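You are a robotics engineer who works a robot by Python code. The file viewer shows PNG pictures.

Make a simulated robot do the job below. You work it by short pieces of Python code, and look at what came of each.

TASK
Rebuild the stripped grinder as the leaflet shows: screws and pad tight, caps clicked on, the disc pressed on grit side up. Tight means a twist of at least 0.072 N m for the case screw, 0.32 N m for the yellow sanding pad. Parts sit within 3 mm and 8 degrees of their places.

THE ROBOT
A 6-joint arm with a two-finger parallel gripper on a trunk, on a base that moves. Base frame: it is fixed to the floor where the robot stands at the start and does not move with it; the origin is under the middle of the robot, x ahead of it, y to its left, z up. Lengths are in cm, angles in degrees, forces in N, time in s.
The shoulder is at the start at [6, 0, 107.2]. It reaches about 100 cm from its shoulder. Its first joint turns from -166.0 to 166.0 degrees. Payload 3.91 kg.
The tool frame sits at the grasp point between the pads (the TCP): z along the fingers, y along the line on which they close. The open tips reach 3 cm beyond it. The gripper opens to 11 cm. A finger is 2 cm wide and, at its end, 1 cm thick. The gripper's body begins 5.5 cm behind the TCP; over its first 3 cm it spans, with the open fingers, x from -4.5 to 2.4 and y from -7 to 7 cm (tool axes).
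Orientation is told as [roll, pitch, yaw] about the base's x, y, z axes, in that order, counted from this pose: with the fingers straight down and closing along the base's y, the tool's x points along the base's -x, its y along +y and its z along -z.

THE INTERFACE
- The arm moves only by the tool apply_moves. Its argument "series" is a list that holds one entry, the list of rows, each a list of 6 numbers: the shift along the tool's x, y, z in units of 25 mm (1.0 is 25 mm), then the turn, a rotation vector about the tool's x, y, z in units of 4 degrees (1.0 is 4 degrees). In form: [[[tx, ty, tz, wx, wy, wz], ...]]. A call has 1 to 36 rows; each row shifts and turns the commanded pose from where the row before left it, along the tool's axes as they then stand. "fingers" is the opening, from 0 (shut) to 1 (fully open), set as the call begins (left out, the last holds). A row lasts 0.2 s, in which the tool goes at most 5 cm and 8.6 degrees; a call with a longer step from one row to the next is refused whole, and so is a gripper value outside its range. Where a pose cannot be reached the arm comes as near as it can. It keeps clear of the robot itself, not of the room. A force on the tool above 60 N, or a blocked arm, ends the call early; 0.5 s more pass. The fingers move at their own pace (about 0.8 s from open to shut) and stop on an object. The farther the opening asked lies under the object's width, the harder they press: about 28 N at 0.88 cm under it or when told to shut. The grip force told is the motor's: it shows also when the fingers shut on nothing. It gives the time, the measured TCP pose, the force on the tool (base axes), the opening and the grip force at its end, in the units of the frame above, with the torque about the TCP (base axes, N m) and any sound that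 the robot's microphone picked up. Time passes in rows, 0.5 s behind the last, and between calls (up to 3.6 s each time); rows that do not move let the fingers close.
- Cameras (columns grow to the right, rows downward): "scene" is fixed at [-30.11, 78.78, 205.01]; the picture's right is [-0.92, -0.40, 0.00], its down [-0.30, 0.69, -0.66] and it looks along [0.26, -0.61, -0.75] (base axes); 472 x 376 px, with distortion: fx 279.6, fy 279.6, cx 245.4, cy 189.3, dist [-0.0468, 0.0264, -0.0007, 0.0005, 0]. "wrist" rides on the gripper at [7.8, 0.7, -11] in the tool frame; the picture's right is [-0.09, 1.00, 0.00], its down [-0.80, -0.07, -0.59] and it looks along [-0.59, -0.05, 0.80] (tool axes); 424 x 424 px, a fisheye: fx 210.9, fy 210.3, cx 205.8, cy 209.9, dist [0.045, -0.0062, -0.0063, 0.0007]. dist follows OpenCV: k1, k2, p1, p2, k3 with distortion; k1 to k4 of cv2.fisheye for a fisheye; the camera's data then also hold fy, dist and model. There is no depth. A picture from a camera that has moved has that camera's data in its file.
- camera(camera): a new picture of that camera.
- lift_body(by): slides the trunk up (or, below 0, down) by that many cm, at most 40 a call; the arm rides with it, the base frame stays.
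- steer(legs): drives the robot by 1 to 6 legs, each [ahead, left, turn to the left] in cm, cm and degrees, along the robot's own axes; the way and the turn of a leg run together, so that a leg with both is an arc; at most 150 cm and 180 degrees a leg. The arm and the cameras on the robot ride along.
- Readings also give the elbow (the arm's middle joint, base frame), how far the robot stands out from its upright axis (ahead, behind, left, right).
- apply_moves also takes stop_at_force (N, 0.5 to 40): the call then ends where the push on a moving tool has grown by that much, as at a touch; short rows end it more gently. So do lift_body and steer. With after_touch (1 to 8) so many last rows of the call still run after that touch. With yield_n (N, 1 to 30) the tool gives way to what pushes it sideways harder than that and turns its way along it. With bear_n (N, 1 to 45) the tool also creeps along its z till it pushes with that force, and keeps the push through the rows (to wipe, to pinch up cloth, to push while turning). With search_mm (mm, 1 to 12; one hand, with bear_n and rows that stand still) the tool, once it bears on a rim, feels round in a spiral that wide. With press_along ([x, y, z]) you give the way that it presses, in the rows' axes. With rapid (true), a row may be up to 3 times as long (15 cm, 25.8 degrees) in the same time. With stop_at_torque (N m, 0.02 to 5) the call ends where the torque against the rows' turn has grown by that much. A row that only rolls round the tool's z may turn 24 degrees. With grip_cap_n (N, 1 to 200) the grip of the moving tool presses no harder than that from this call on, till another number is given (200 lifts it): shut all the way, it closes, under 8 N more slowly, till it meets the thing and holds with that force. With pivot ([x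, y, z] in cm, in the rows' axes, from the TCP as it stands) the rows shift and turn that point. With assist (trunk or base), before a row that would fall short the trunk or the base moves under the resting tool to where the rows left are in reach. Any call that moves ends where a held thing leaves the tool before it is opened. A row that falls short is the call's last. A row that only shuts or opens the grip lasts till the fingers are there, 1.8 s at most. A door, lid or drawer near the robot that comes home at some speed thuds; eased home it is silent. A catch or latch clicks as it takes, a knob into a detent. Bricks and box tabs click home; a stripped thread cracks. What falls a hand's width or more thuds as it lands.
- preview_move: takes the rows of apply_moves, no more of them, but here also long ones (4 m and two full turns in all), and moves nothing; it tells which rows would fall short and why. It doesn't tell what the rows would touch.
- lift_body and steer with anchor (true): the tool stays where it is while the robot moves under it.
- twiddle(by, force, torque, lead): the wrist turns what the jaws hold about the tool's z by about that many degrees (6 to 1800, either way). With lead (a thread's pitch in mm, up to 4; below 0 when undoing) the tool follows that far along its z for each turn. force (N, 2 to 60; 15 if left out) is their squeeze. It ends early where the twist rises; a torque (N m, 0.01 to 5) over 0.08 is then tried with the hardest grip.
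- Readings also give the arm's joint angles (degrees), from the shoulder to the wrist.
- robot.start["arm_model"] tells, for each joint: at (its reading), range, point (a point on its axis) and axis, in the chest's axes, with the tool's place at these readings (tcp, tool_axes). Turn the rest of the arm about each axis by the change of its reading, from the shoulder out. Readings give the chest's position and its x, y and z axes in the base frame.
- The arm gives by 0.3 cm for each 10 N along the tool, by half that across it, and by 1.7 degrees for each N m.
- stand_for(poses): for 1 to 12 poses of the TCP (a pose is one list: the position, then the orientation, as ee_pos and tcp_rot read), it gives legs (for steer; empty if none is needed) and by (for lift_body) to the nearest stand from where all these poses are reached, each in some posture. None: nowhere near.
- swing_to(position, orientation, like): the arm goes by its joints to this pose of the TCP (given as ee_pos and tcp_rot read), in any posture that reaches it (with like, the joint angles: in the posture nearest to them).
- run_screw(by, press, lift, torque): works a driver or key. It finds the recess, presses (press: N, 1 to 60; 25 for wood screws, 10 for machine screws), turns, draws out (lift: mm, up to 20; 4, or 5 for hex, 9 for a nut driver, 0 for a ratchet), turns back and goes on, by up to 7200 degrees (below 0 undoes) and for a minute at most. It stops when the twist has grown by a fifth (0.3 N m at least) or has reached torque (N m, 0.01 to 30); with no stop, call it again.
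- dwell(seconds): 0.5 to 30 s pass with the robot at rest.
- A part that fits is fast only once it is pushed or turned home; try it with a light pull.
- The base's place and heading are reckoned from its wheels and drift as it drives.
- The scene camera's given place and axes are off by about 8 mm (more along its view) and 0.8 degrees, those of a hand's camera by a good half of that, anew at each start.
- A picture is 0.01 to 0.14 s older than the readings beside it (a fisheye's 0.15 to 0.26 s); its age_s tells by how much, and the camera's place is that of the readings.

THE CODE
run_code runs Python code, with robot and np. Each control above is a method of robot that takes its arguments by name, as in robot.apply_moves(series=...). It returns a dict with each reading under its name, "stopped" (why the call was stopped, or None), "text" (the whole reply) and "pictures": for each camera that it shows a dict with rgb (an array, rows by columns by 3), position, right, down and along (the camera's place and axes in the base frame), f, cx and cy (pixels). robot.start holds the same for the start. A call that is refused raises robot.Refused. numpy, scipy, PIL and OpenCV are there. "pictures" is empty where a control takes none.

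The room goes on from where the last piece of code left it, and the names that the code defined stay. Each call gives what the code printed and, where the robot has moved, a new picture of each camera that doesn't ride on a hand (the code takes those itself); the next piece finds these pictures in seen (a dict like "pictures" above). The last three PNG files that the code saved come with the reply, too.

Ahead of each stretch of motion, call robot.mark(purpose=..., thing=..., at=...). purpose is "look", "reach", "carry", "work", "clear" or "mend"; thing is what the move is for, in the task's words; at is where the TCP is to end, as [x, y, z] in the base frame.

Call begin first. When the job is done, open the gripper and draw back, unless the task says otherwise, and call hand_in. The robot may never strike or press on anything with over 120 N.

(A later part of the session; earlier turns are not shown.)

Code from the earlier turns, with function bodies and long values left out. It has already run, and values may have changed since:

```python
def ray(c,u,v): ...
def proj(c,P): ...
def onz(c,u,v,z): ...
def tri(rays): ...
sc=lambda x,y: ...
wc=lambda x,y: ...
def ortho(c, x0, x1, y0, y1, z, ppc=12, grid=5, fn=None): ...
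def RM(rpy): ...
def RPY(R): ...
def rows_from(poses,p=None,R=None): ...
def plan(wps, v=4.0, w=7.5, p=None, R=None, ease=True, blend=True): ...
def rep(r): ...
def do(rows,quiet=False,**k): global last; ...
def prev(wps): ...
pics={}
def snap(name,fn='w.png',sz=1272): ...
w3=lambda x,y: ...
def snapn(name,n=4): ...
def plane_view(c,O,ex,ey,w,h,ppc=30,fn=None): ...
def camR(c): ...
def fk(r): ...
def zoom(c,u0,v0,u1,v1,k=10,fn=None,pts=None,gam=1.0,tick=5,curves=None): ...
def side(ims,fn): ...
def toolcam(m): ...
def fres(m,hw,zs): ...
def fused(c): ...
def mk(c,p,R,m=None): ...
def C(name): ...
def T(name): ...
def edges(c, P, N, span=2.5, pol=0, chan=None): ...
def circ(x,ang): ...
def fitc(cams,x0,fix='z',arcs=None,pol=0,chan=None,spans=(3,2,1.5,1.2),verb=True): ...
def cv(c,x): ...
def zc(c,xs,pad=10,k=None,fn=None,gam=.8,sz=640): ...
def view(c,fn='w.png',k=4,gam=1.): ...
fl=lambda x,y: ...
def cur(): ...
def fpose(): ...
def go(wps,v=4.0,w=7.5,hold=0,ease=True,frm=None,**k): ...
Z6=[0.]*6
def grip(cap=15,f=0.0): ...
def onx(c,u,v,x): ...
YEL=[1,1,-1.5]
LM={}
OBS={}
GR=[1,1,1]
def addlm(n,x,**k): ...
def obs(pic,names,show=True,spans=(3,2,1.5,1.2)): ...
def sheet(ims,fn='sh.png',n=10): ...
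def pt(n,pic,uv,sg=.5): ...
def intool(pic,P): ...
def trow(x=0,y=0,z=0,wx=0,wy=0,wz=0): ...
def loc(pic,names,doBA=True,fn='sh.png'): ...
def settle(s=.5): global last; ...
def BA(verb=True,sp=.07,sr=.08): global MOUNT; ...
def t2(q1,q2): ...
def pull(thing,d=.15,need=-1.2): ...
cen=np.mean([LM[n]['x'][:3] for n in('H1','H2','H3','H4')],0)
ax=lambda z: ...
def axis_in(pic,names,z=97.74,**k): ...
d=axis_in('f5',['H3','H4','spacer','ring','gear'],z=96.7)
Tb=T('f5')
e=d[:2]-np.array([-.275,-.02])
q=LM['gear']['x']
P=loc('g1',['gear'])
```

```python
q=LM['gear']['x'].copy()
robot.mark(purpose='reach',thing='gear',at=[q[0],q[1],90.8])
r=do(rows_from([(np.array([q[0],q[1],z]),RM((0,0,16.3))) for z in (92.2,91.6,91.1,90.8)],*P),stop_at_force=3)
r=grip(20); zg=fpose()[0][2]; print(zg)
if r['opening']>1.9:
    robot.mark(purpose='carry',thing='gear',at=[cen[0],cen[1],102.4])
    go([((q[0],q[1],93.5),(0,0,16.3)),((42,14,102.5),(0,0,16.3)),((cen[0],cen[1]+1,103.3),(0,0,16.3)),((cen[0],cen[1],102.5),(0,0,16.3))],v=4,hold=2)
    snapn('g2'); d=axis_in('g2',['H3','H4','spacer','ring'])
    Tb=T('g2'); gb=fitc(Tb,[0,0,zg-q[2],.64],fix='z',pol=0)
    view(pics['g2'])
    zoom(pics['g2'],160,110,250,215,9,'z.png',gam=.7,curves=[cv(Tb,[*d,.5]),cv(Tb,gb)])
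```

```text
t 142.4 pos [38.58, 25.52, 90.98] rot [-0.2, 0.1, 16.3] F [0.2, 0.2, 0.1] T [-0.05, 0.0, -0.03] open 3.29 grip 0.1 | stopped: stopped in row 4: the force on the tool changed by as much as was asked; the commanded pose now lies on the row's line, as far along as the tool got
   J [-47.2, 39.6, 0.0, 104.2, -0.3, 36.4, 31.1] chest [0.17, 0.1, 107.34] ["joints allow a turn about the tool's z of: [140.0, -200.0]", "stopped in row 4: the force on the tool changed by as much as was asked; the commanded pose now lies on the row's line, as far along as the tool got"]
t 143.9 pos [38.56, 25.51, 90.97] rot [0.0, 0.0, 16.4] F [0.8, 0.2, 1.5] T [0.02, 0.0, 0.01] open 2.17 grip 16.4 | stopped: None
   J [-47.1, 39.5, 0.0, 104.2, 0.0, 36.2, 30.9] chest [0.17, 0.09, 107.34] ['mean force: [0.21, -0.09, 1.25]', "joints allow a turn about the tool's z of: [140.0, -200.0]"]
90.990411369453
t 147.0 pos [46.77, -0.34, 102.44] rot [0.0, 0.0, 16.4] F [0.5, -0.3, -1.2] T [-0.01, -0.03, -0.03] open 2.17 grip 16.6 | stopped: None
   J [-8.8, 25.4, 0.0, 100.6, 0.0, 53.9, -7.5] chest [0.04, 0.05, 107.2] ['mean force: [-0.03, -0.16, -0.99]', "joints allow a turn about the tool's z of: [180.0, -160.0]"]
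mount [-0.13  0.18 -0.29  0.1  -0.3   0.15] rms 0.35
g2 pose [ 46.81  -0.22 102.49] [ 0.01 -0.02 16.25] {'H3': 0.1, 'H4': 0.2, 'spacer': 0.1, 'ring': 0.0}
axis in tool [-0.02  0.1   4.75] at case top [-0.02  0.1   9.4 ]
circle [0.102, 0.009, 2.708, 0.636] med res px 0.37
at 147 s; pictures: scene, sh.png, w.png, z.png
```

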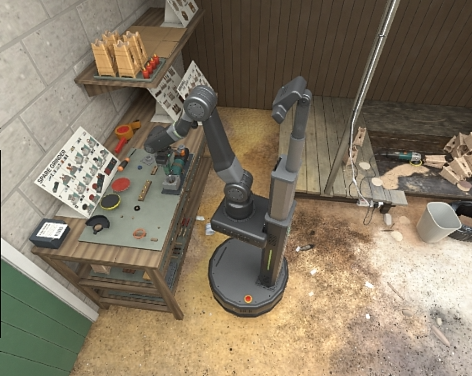

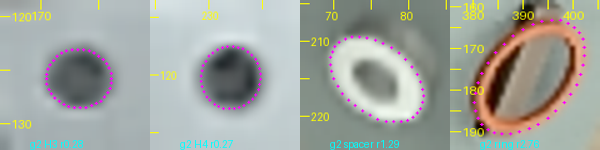

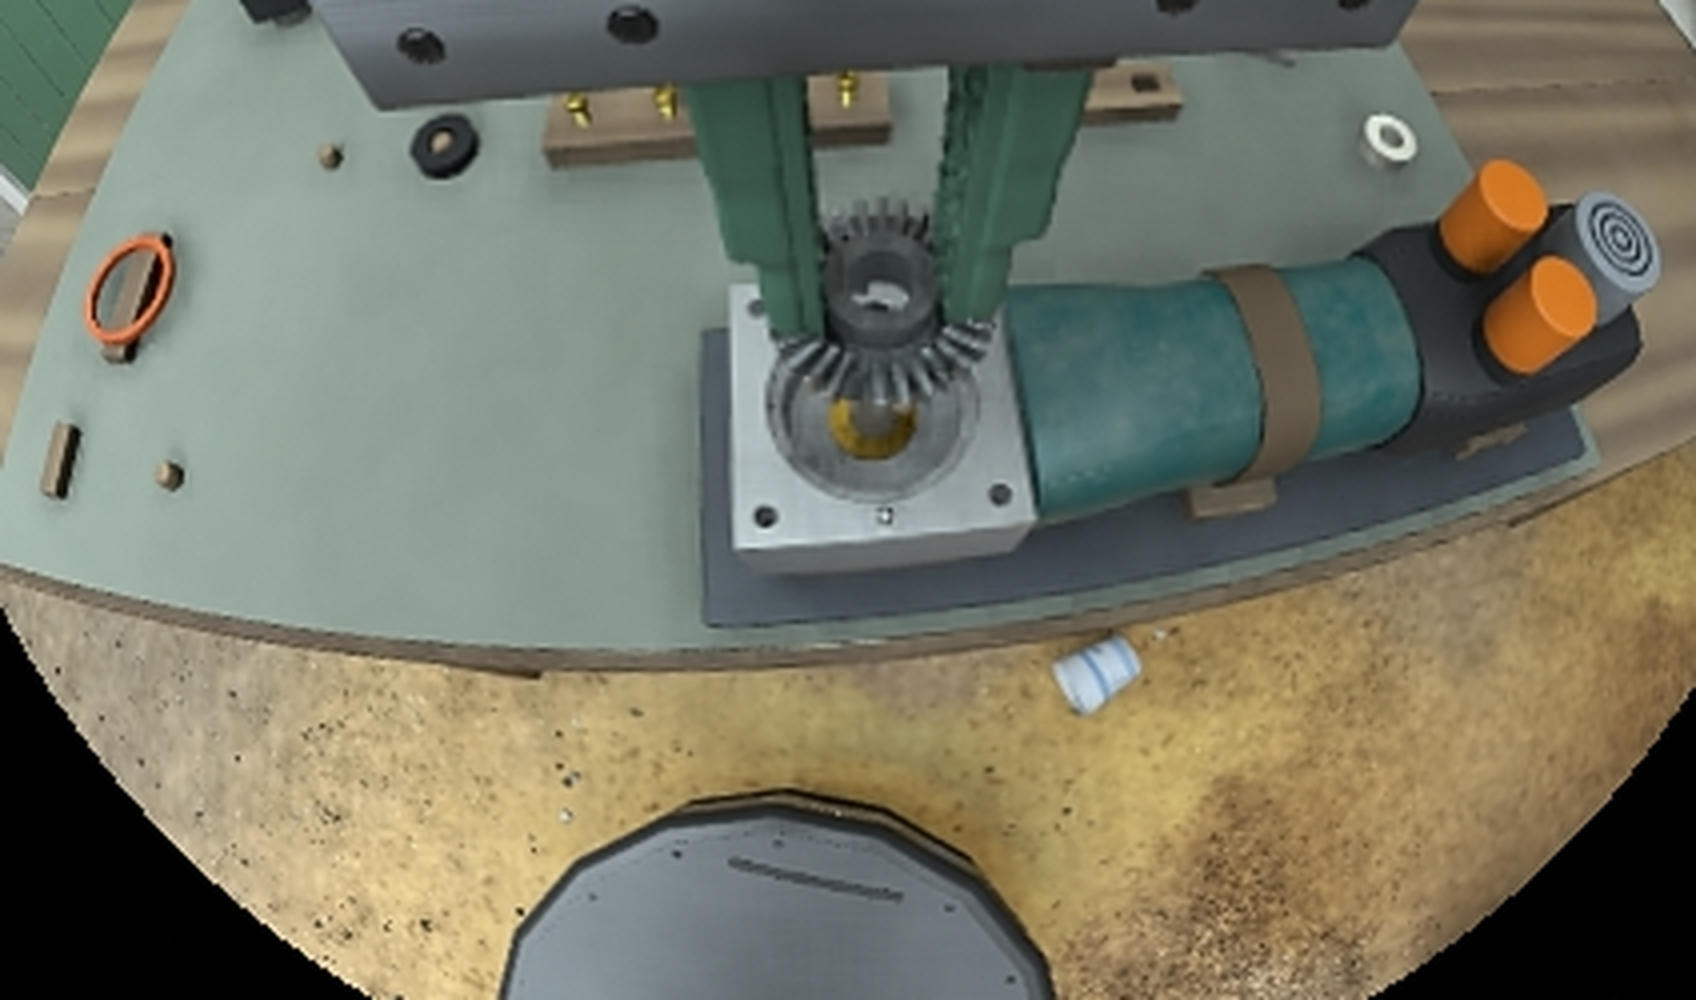

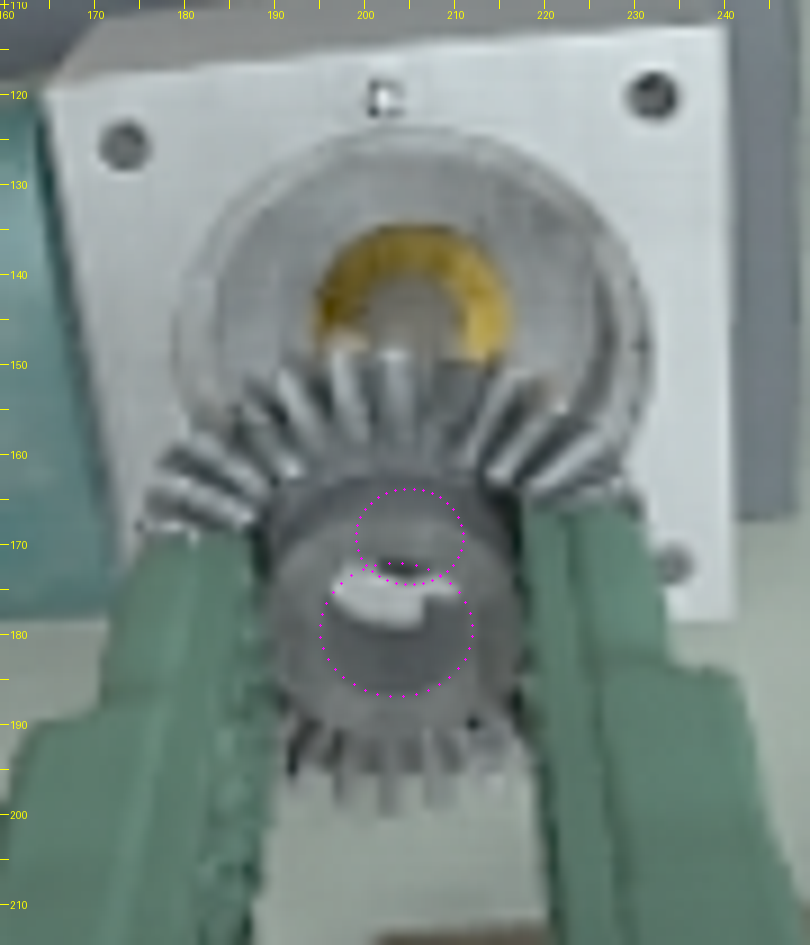

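```python
gb=fitc(Tb,[.1,0,2.7,.64],fix='z',arcs=[(80,280)],pol=1,chan=GR,spans=(1.5,1))
hb=fitc(Tb,[.1,0,2.7,1.1],fix='z',arcs=[(-50,50)],pol=-1,chan=GR,spans=(1.5,1))
robot.mark(purpose='carry',thing='gear',at=[46.9,-0.1,102])
r=do([trow(-.09,.07,.25),trow(0,0,.2),Z6,Z6])
snapn('g3'); d=axis_in('g3',['H3','H4','spacer','ring'])
zoom(pics['g3'],180,150,230,205,12,'z.png',gam=.7,curves=[cv(T('g3'),[*d,.5])])
```

```text
circle [0.083, -0.019, 2.7, 0.615] med res px 0.14
circle [0.035, -0.033, 2.7, 1.161] med res px 0.15
t 147.9 pos [46.86, -0.18, 101.98] rot [0.0, 0.1, 16.2] F [0.2, -0.2, -2.0] T [0.0, -0.01, 0.02] open 2.17 grip 16.0 | stopped: None
   J [-8.9, 26.0, 0.0, 100.6, 0.0, 53.4, -7.3] chest [0.04, 0.05, 107.2] ['mean force: [0.35, -0.08, -1.22]', "joints allow a turn about the tool's z of: [180.0, -160.0]"]
mount [-0.13  0.18 -0.29  0.11 -0.31  0.14] rms 0.35
g3 pose [ 46.99  -0.12 102.04] [ 0.04  0.02 16.22] {'H3': 0.1, 'H4': 0.1, 'spacer': 0.1, 'ring': 0.1}
axis in tool [0.19 0.04 4.3 ] at case top [0.19 0.04 8.95]
at 148 s; pictures: scene, sh.png, z.png
```

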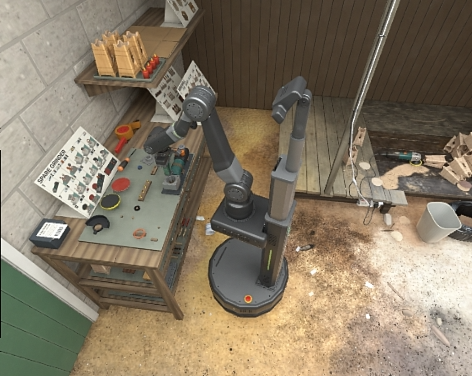

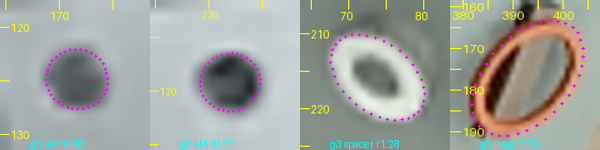

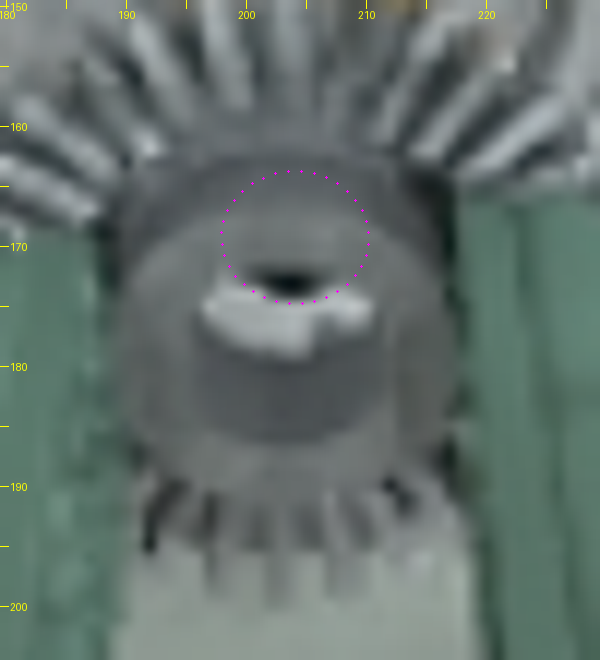

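```python
robot.mark(purpose='carry',thing='gear',at=[46.85,-0.1,96.1])
r=do([trow(.04,.03,.1)]+[trow(0,0,.25)]*6+[trow(0,0,.45)]*9+[trow(0,0,.2)],stop_at_force=4)
snapn('g4'); d=axis_in('g4',['H3','H4','spacer','ring'],z=96.5)
zoom(pics['g4'],160,130,250,215,9,'z.png',gam=.7)
```

```text
t 151.5 pos [46.82, 0.03, 97.47] rot [-0.1, 0.2, 16.2] F [-0.3, -2.2, -0.6] T [-0.1, 0.02, 0.0] open 2.17 grip 16.1 | stopped: stopped in row 15: the force on the tool changed by as much as was asked; the commanded pose now lies on the row's line, as far along as the tool got
   J [-9.2, 30.9, 0.0, 103.1, -0.2, 45.9, -6.9] chest [0.05, 0.03, 107.2] ["joints allow a turn about the tool's z of: [180.0, -160.0]", "stopped in row 15: the force on the tool changed by as much as was asked; the commanded pose now lies on the row's line, as far along as the tool got"]
mount [-0.12  0.18 -0.29  0.1  -0.33  0.14] rms 0.36
g4 pose [46.88 -0.01 97.52] [-0.05  0.14 16.19] {'H3': 0.0, 'H4': 0.1, 'spacer': 0.2, 'ring': 0.2}
axis in tool [ 0.11 -0.08  1.02] at case top [ 0.1  -0.08  4.44]
at 151 s; pictures: scene, sh.png, z.png
```

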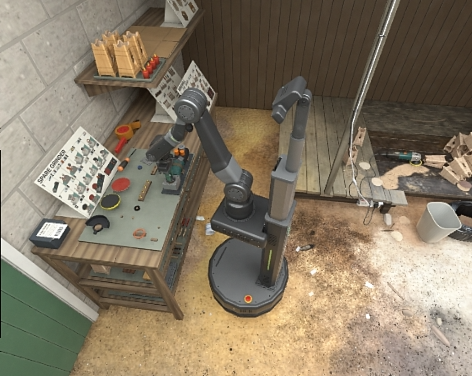

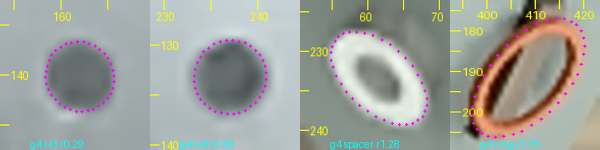

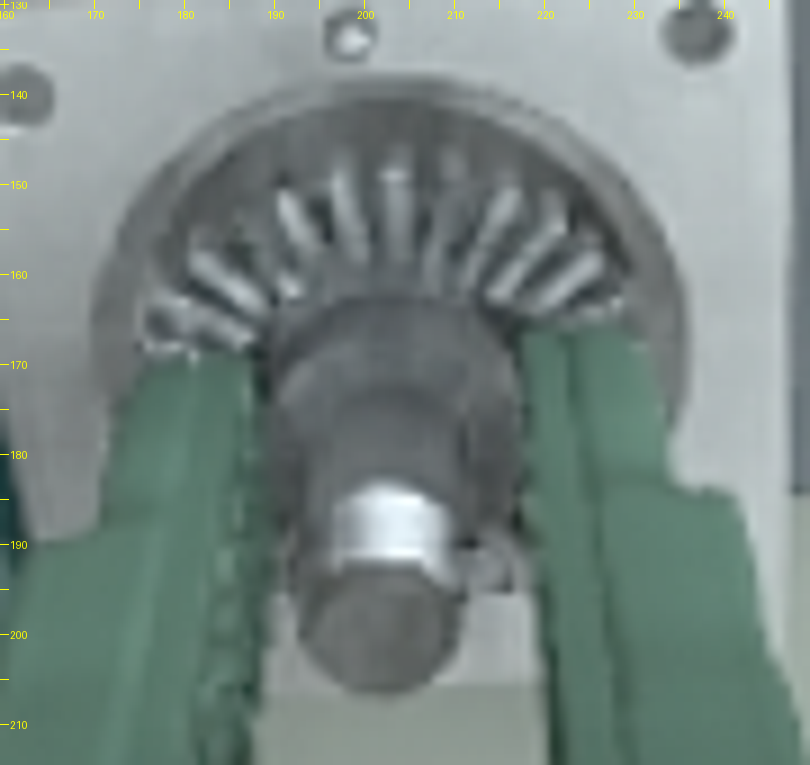

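```python
r=do([trow(0,-.05,.1)]+[trow(0,0,.33)]*4,stop_at_force=6)
if r['ee_pos'][2]<96.5:
    robot.mark(purpose='clear',thing='gear',at=[46.85,-0.1,102])
    do([Z6,Z6],fingers=.3)
snapn('g5'); zoom(pics['g5'],160,130,250,215,9,'z.png',gam=.7)
```

```text
t 153.0 pos [46.89, -0.2, 96.07] rot [0.0, 0.2, 16.2] F [-1.5, 0.5, -1.0] T [-0.03, 0.06, 0.02] open 2.17 grip 15.9 | stopped: None
   J [-9.0, 32.7, 0.0, 103.5, 0.0, 43.8, -7.3] chest [0.04, 0.06, 107.2] ["joints allow a turn about the tool's z of: [180.0, -160.0]"]
t 153.9 pos [46.84, -0.19, 96.09] rot [0.2, -0.3, 16.3] F [-1.5, 1.2, -0.5] T [-0.01, 0.05, -0.01] open 3.0 grip 0.1 | stopped: None
   J [-8.9, 32.5, 0.0, 103.8, 0.4, 43.4, -7.6] chest [0.04, 0.08, 107.2] ['mean force: [-0.87, 1.03, -0.91]', "joints allow a turn about the tool's z of: [180.0, -160.0]"]
at 154 s; pictures: scene, z.png
```

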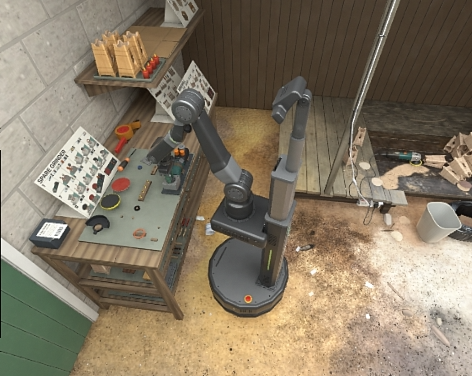

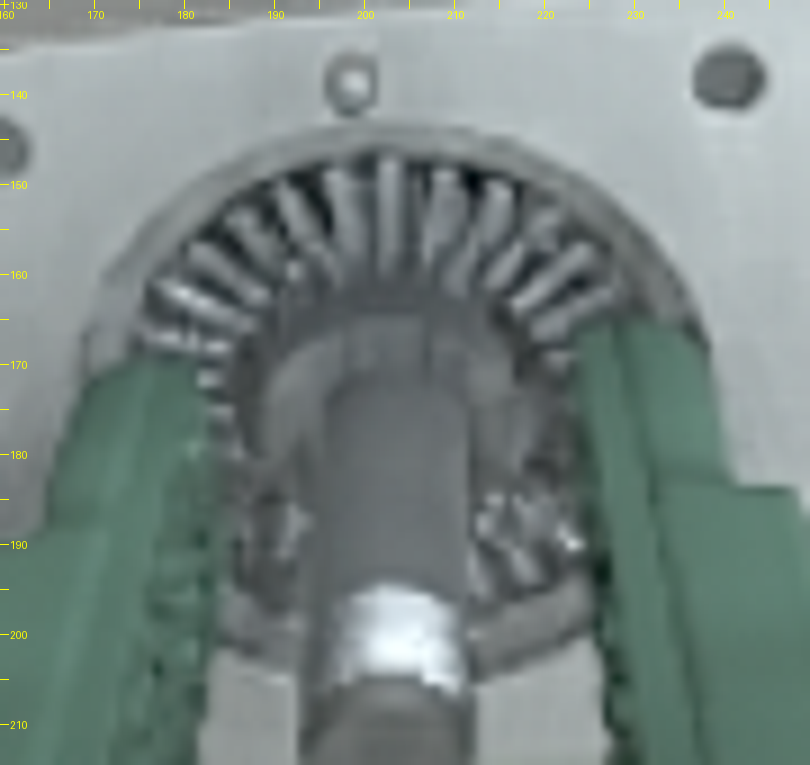

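```python
q=LM['ring']['x']
robot.mark(purpose='reach',thing='sealing ring',at=[q[0],q[1],92.8])
p=fpose()[0]
r=go([((p[0],p[1],102),(0,0,16.3))],v=3,hold=0)
snapn('h0')
go([((46,12,102),(0,0,16.3)),((q[0],q[1]-1,95.5),(0,0,16.3)),((q[0],q[1],92.8),(0,0,16.3))],v=4.4,hold=2,fingers=.6)
snapn('h1'); P=loc('h1',['ring']); print(LM['ring']['x'],intool('h1',LM['ring']['x']))
view(pics['h1'])
side([zoom(pics['h0'],160,110,250,215,8,gam=.7),zoom(pics['h1'],160,130,250,215,9,gam=.7)],'z.png')
```

```text
t 155.1 pos [46.94, 0.1, 101.99] rot [-0.2, 0.2, 16.3] F [0.0, -0.3, 0.5] T [-0.02, -0.01, -0.01] open 3.37 grip 0.0 | stopped: None
   J [-9.4, 26.0, 0.0, 100.7, -0.3, 53.3, -6.6] chest [0.03, 0.05, 107.2] ["joints allow a turn about the tool's z of: [180.0, -160.0]"]
t 158.2 pos [44.6, 32.48, 92.96] rot [0.0, 0.1, 16.7] F [-0.4, 0.8, 0.8] T [0.0, 0.0, 0.01] open 6.67 grip 0.0 | stopped: None
   J [-47.4, 44.6, 0.0, 87.5, 0.1, 47.8, 30.6] chest [0.1, 0.21, 107.3] ['mean force: [0.44, -0.11, -0.09]', "joints allow a turn about the tool's z of: [140.0, -200.0]"]
mount [-0.12  0.18 -0.29  0.1  -0.33  0.14] rms 0.37
h1 pose [44.66 32.59 92.97] [ 0.04  0.1  16.7 ] {'ring': 0.1}
[44.78 32.64 88.07  2.75] [-0.14  0.01  4.9 ]
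at 158 s; pictures: scene, sh.png, w.png, z.png
```

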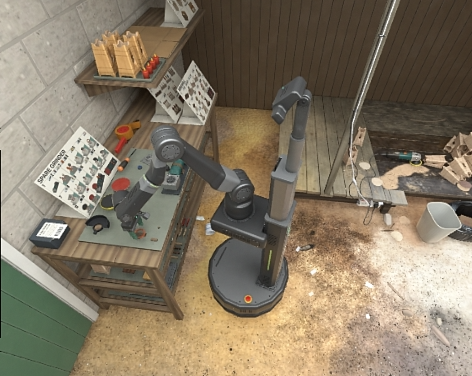

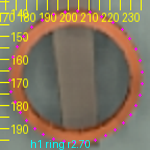

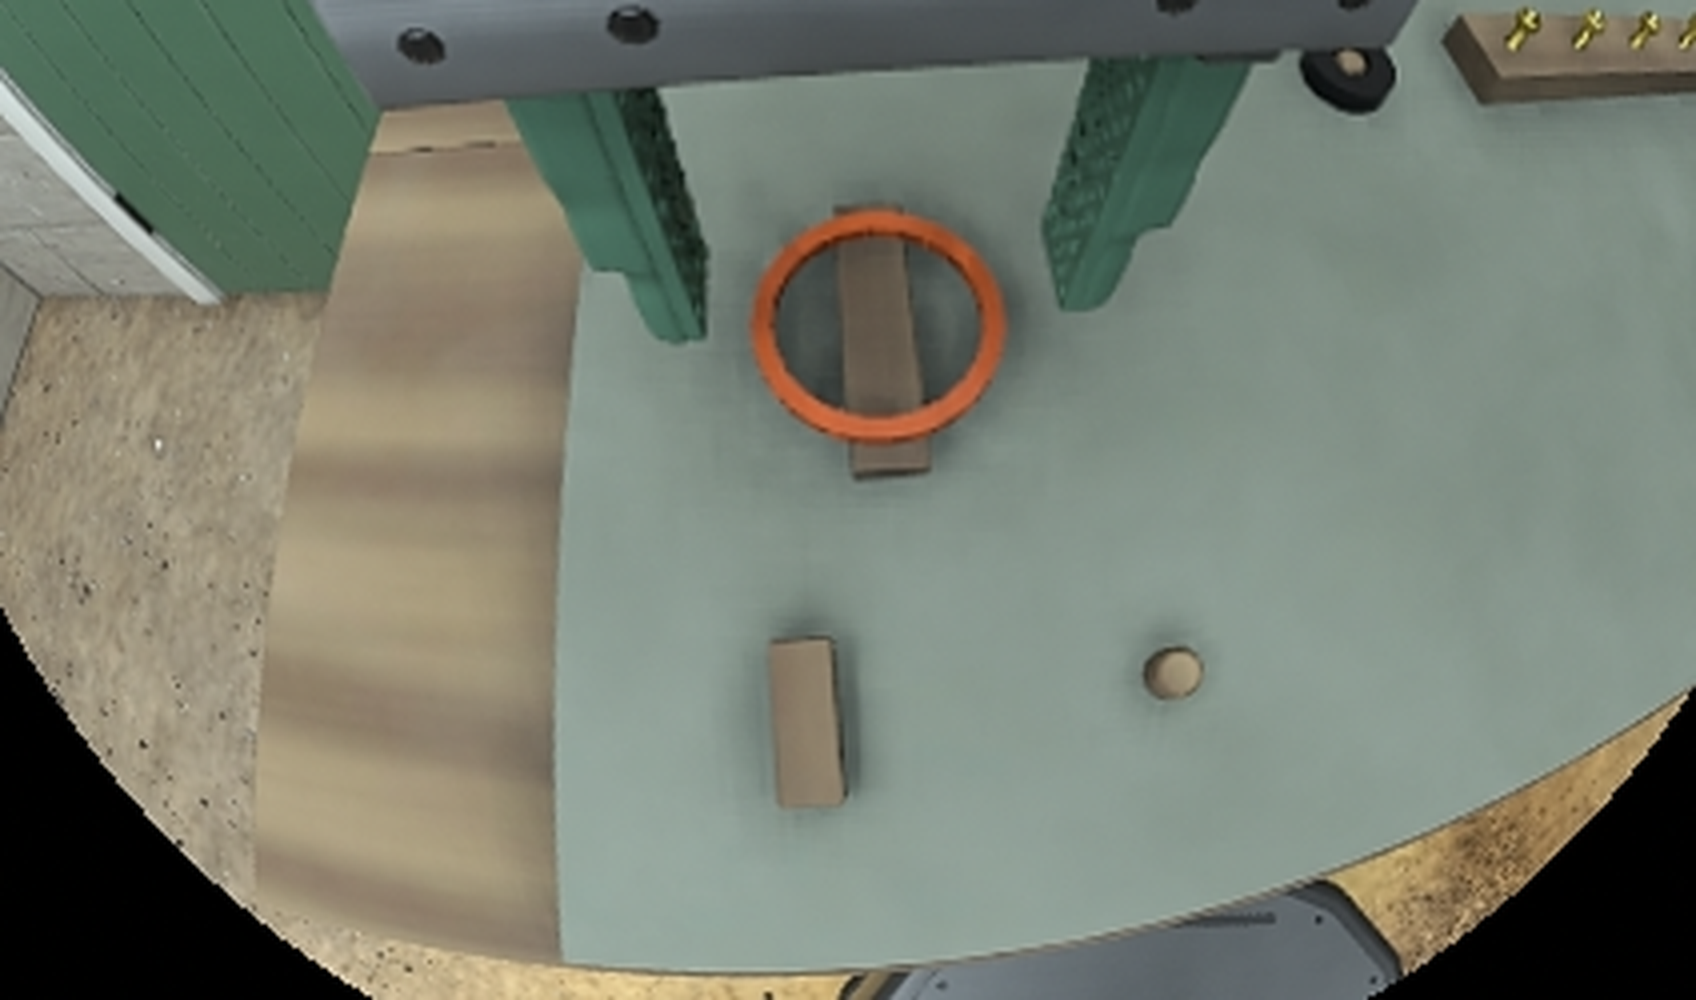

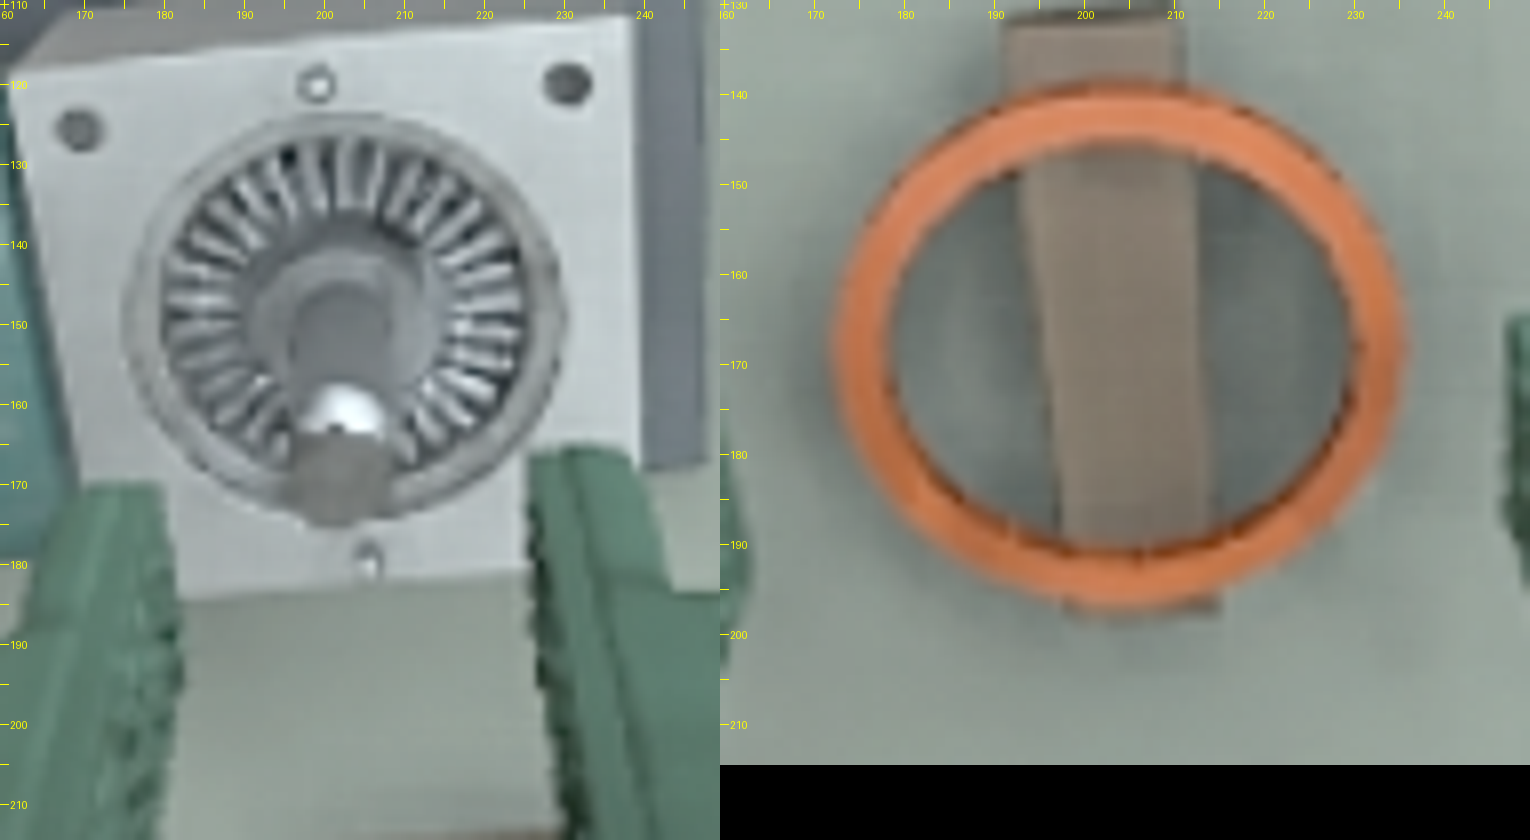

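```python
def fararc(c,x,half=70,near=False):
    a=np.degrees(np.arctan2(x[1]-c['position'][1],x[0]-c['position'][0]))+(180 if near else 0); return [(a-half,a+half)]
q=LM['ring']['x']; cs=[C(n) for n in ('c1','c2','c3','e1','f1','f2','h1')]
RB=[1,0,-1]
ro=fitc(cs,[*q[:3],2.68],fix='',arcs=[fararc(c,q) for c in cs],pol=-1,chan=RB,spans=(2,1.5,1.2))
ri=fitc(cs,[*q[:3],2.22],fix='',arcs=[fararc(c,q,near=True) for c in cs],pol=1,chan=RB,spans=(2,1.5,1.2))
for p in ('f3','f4','f5','g2','g3','g4'): OBS[p]['ring']=(OBS[p]['ring'][0],.8)
BA(verb=False); print(LM['ring']['x'],intool('h1',LM['ring']['x']),intool('f2',LM['shim']['x']))
```

```text
circle [44.78, 32.636, 88.129, 2.659] med res px 0.07
circle [44.777, 32.642, 88.091, 2.22] med res px 0.06
mount [-0.12  0.18 -0.29  0.11 -0.33  0.14] rms 0.37
[44.77 32.64 88.08  2.75] [-0.13  0.01  4.89] [-0.23  0.19  2.84]
at 158 s; pictures: none, as the robot has not moved
```

```python
P=C('h1')['pose']; q=(ro+ri)/2
robot.mark(purpose='reach',thing='sealing ring',at=[q[0],q[1],90.9])
go([((q[0],q[1],90.9),(0,0,16.3))],v=1.0,frm=P,hold=2,fingers=.56)
snapn('h2'); Tb=T('h2')
def ring_in(Tb,x0):
    a=fitc(Tb,[*x0,2.659],fix='r',arcs=[(110,250)],pol=-1,chan=RB,spans=(3,2,1.5,1.2),verb=False)
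    b=fitc(Tb,[*x0,2.22],fix='r',arcs=[(-100,100)],pol=1,chan=RB,spans=(3,2,1.5,1.2),verb=False)
    print('ring in tool',a,b); return a,b
a,b=ring_in(Tb,[0,0,2.8])
zoom(pics['h2'],150,135,260,220,9,'z.png',gam=.7,curves=[cv(Tb,a),cv(Tb,b)])
```

```text
t 159.5 pos [44.78, 32.44, 90.75] rot [0.0, 0.2, 16.2] F [0.1, -0.5, 0.6] T [-0.01, 0.0, 0.03] open 6.14 grip 0.1 | stopped: None
   J [-47.3, 46.9, 0.0, 87.8, 0.1, 45.4, 31.1] chest [0.1, 0.22, 107.3] ['mean force: [-0.11, -0.13, -0.32]', "joints allow a turn about the tool's z of: [140.0, -200.0]"]
ring in tool [-0.18  0.17  2.72  2.66] [-0.1   0.17  2.7   2.22]
at 160 s; pictures: scene, z.png
```

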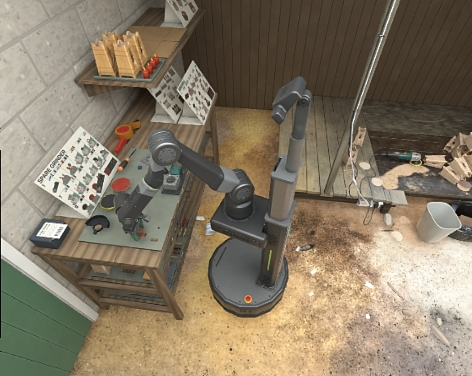

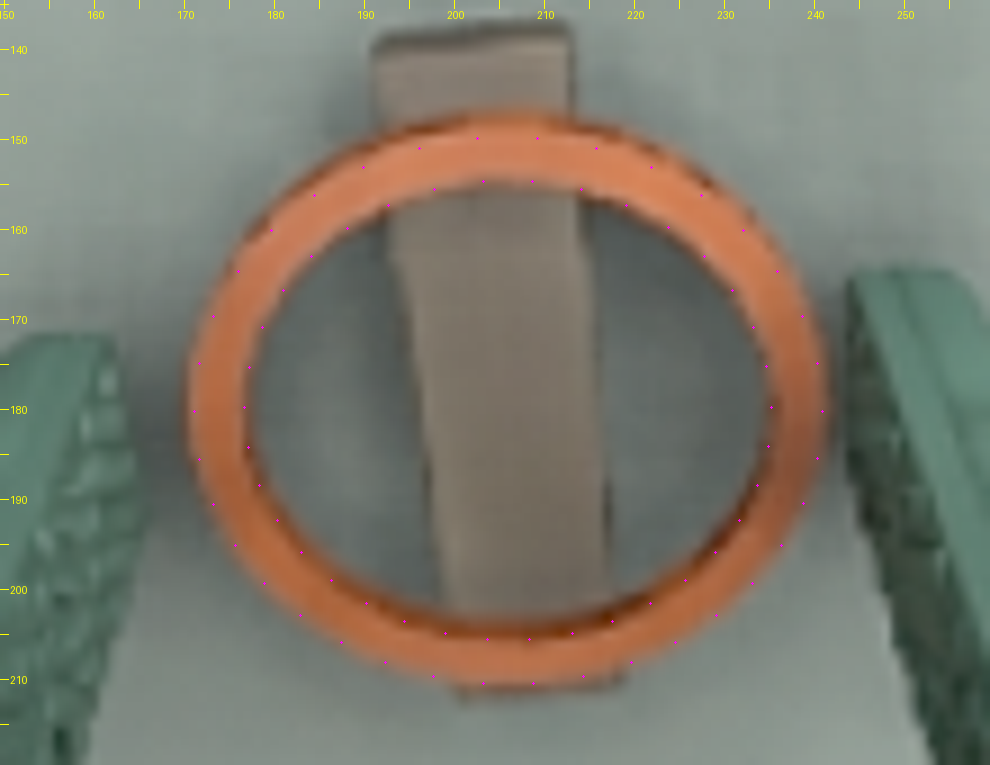

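```python
do([trow(0,.08,-.08)],quiet=True)
r=grip(8)
if r['opening']>5:
    robot.mark(purpose='carry',thing='sealing ring',at=[cen[0],cen[1],97.3])
    p=cur()[0]
    go([((p[0],p[1]-.2,93.5),(0,0,16.3)),((46,14,102),(0,0,16.3)),((cen[0]-.1,cen[1]+.5,102.3),(0,0,16.3)),((cen[0]-.1,cen[1],101.5),(0,0,16.3))],v=4,hold=2)
    snapn('h3'); d=axis_in('h3',['H3','H4','spacer'],z=93.1)
    Tb=T('h3'); a,b=ring_in(Tb,[-.14,0,2.78])
    view(pics['h3'])
    zoom(pics['h3'],150,110,260,220,8,'z.png',gam=.7,curves=[cv(Tb,a),cv(Tb,b)])
```

```text
t 161.3 pos [44.76, 32.65, 90.93] rot [-0.1, -0.1, 16.3] F [-0.5, 0.3, 0.2] T [0.01, -0.01, 0.03] open 5.3 grip 7.4 | stopped: None
   J [-47.5, 46.8, 0.0, 88.0, -0.2, 45.1, 31.4] chest [0.1, 0.22, 107.3] ['mean force: [0.14, -0.04, 0.09]', "joints allow a turn about the tool's z of: [140.0, -200.0]"]
t 164.6 pos [46.71, -0.08, 101.39] rot [-0.1, -0.1, 16.3] F [0.1, -0.3, -0.2] T [-0.03, 0.02, -0.02] open 5.3 grip 7.6 | stopped: None
   J [-9.1, 26.4, 0.0, 101.4, -0.1, 52.0, -7.1] chest [0.01, 0.01, 107.08] ['mean force: [0.09, 0.24, -0.04]', "joints allow a turn about the tool's z of: [180.0, -160.0]"]
mount [-0.12  0.18 -0.29  0.12 -0.32  0.14] rms 0.37
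h3 pose [ 46.74  -0.16 101.34] [-0.13 -0.1  16.25] {'H3': 0.1, 'H4': 0.0, 'spacer': 0.1}
axis in tool [-0.05  0.04  8.24] at case top [-0.05  0.04  8.26]
ring in tool [-0.1  -0.05  2.72  2.66] [-0.06 -0.01  2.67  2.22]
at 165 s; pictures: scene, sh.png, w.png, z.png
```

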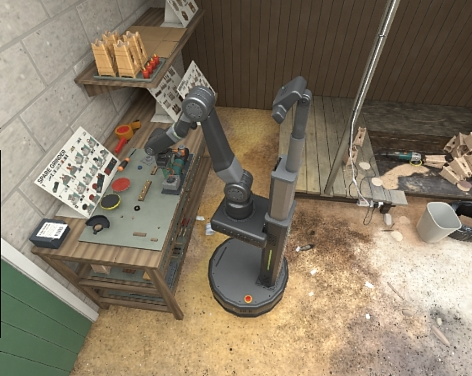

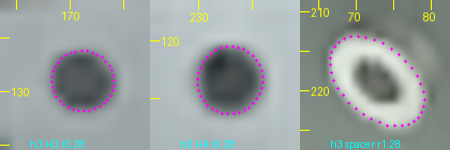

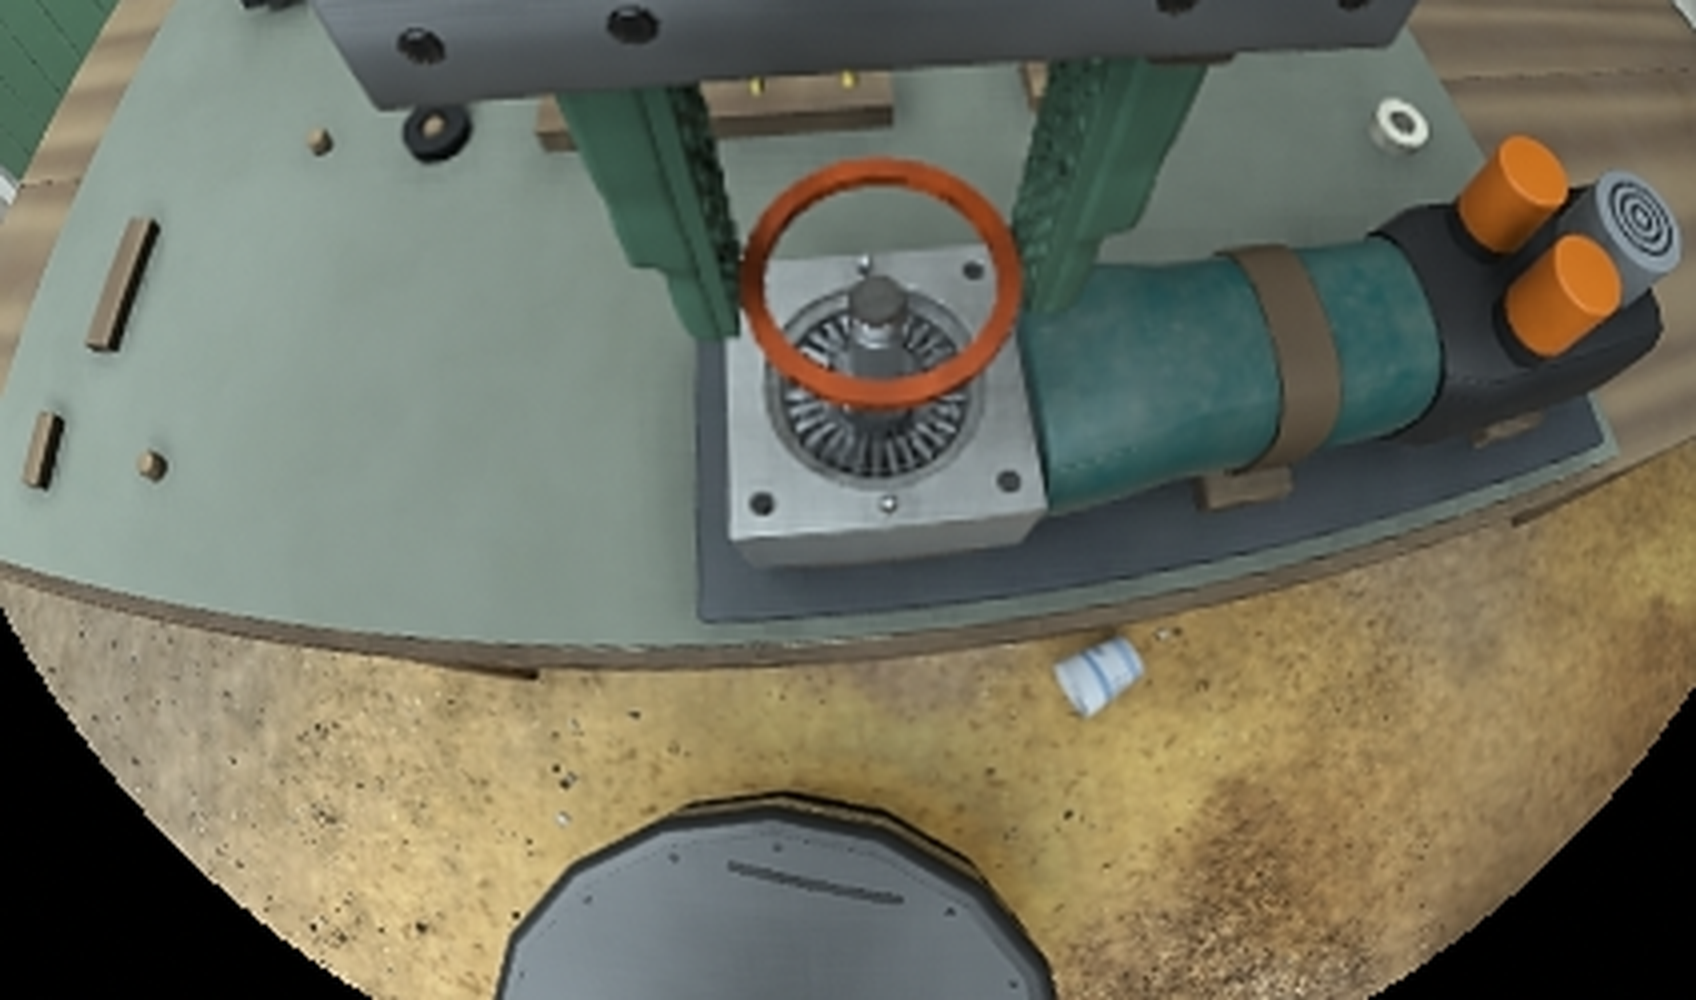

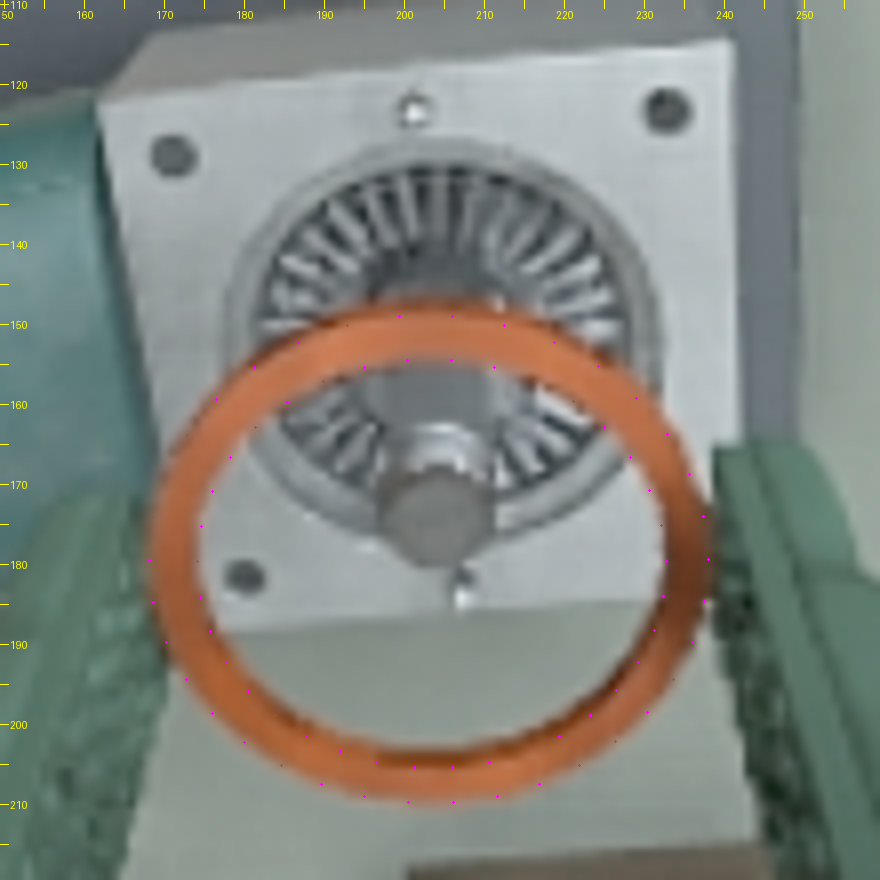

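```python
robot.mark(purpose='carry',thing='sealing ring',at=[46.74,-0.12,96.3])
r=do([trow(0,.02,.5)]+[trow(0,0,.5)]*8+[trow(0,0,.3),Z6,Z6],stop_at_force=3)
snapn('h4'); d=axis_in('h4',['H3','H4','spacer'],z=93.1,doBA=True)
Tb=T('h4'); a,b=ring_in(Tb,[-.1,0,2.7])
zoom(pics['h4'],150,125,260,220,9,'z.png',gam=.7,curves=[cv(Tb,[*d,2.77])])
```

```text
t 167.2 pos [46.57, -0.16, 96.5] rot [-0.1, -0.1, 16.3] F [-0.5, 0.3, -0.6] T [-0.01, -0.02, -0.02] open 5.3 grip 7.9 | stopped: None
   J [-9.0, 31.8, 0.0, 104.0, -0.1, 44.0, -7.1] chest [0.02, 0.01, 107.08] ['mean force: [0.01, 0.1, -0.27]', "joints allow a turn about the tool's z of: [180.0, -160.0]"]
mount [-0.12  0.18 -0.29  0.12 -0.32  0.15] rms 0.37
h4 pose [46.64 -0.14 96.51] [-0.07 -0.11 16.25] {'H3': 0.1, 'H4': 0.0, 'spacer': 0.1}
axis in tool [-0.15 -0.01  3.41] at case top [-0.15 -0.01  3.44]
ring in tool [-0.07 -0.05  2.69  2.66] [-0.09 -0.02  2.72  2.22]
at 167 s; pictures: scene, sh.png, z.png
```

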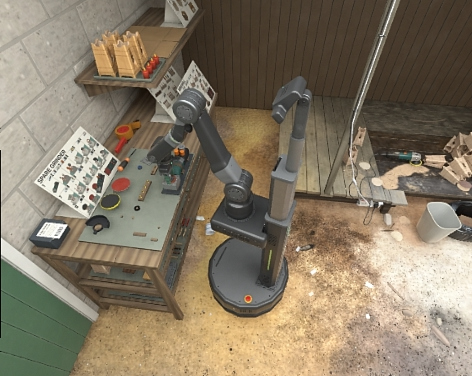

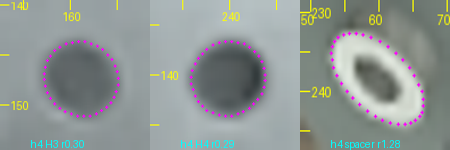

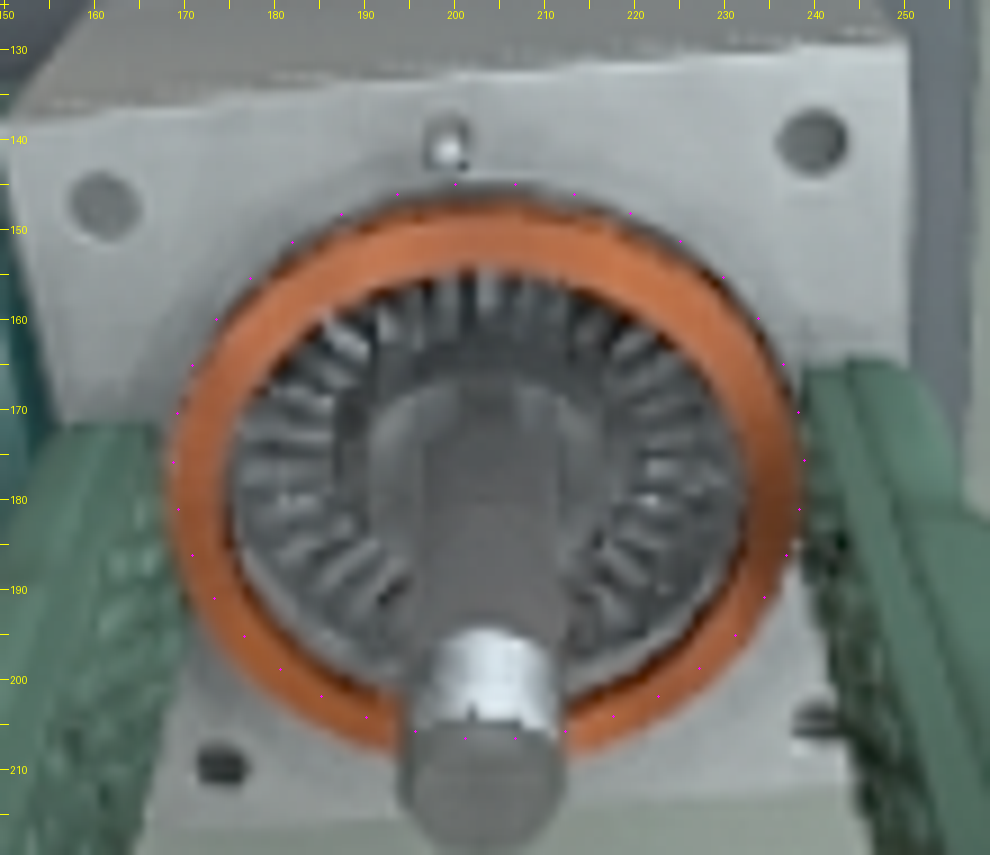

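```python
r=do([trow(-.03,0,.1)]+[trow(0,0,.1)]*4+[Z6],stop_at_force=2.5)
snapn('h5'); d=axis_in('h5',['H3','H4','spacer'],z=93.1,doBA=True)
Tb=T('h5'); a,b=ring_in(Tb,[-.1,0,2.7])
zoom(pics['h5'],150,125,260,220,9,'z.png',gam=.7,curves=[cv(Tb,[*d,2.77])])
```

```text
t 168.5 pos [46.6, -0.09, 96.44] rot [-0.1, -0.1, 16.3] F [0.3, -0.7, -0.1] T [0.0, -0.02, -0.03] open 5.3 grip 8.1 | stopped: stopped in row 4: the force on the tool changed by as much as was asked; the commanded pose now lies on the row's line, as far along as the tool got
   J [-9.0, 31.9, 0.0, 104.1, -0.1, 43.8, -7.1] chest [0.02, 0.01, 107.08] ["joints allow a turn about the tool's z of: [180.0, -160.0]", "stopped in row 4: the force on the tool changed by as much as was asked; the commanded pose now lies on the row's line, as far along as the tool got"]
mount [-0.12  0.18 -0.29  0.11 -0.32  0.15] rms 0.36
h5 pose [46.63 -0.12 96.39] [-0.09 -0.12 16.24] {'H3': 0.0, 'H4': 0.1, 'spacer': 0.0}
axis in tool [-0.16 -0.03  3.29] at case top [-0.16 -0.03  3.32]
ring in tool [-0.02 -0.04  2.63  2.66] [-0.08 -0.02  2.7   2.22]
at 169 s; pictures: scene, sh.png, z.png
```

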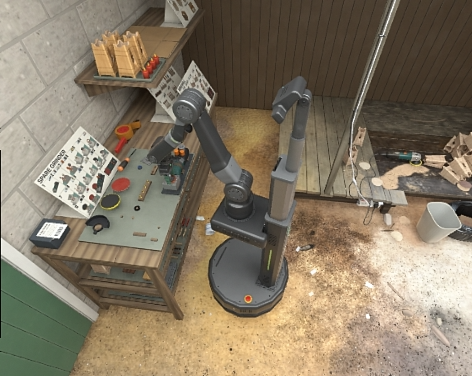

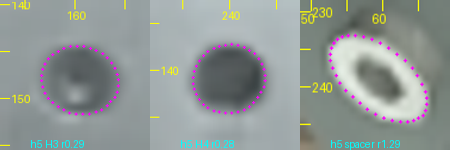

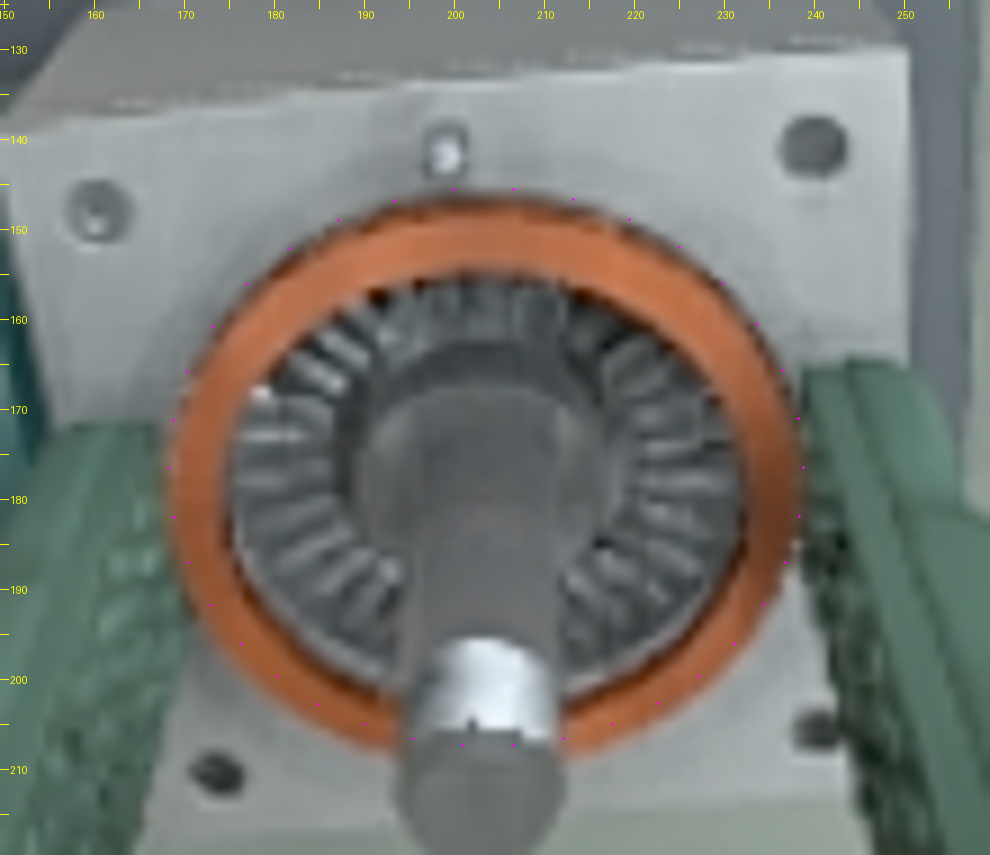

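```python
r=do([trow(-.05,0,0),Z6])
robot.mark(purpose='clear',thing='sealing ring',at=[46.7,-0.1,102])
do([Z6,Z6],fingers=.53)
snapn('h6'); d=axis_in('h6',['H3','H4','spacer'],z=93.1,doBA=True)
Tb=T('h6'); a,b=ring_in(Tb,[-.1,0,3.3])
zoom(pics['h6'],150,125,260,220,9,'z.png',gam=.7,curves=[cv(Tb,[*d,2.77])])
```

```text
t 169.0 pos [46.7, -0.15, 96.46] rot [-0.1, -0.1, 16.4] F [-0.5, 0.5, 0.2] T [0.01, -0.01, -0.01] open 5.3 grip 7.6 | stopped: None
   J [-9.0, 32.0, 0.0, 104.0, 0.0, 43.8, -7.2] chest [0.02, 0.01, 107.08] ["joints allow a turn about the tool's z of: [180.0, -160.0]"]
t 169.8 pos [46.69, -0.15, 96.39] rot [-0.1, -0.1, 16.4] F [-0.8, 2.7, 2.0] T [0.0, -0.03, 0.01] open 5.77 grip 0.1 | stopped: None
   J [-9.1, 32.0, 0.0, 104.0, 0.0, 43.9, -7.2] chest [0.0, 0.04, 107.08] ['mean force: [-0.31, 1.73, 1.26]', "joints allow a turn about the tool's z of: [180.0, -160.0]"]
mount [-0.12  0.18 -0.29  0.11 -0.32  0.15] rms 0.37
h6 pose [46.68 -0.04 96.36] [-0.03 -0.07 16.33] {'H3': 0.1, 'H4': 0.1, 'spacer': 0.1}
axis in tool [-0.09 -0.09  3.26] at case top [-0.09 -0.09  3.28]
ring in tool [-0.04 -0.08  3.22  2.66] [-0.08 -0.1   3.33  2.22]
at 170 s; pictures: scene, sh.png, z.png
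```

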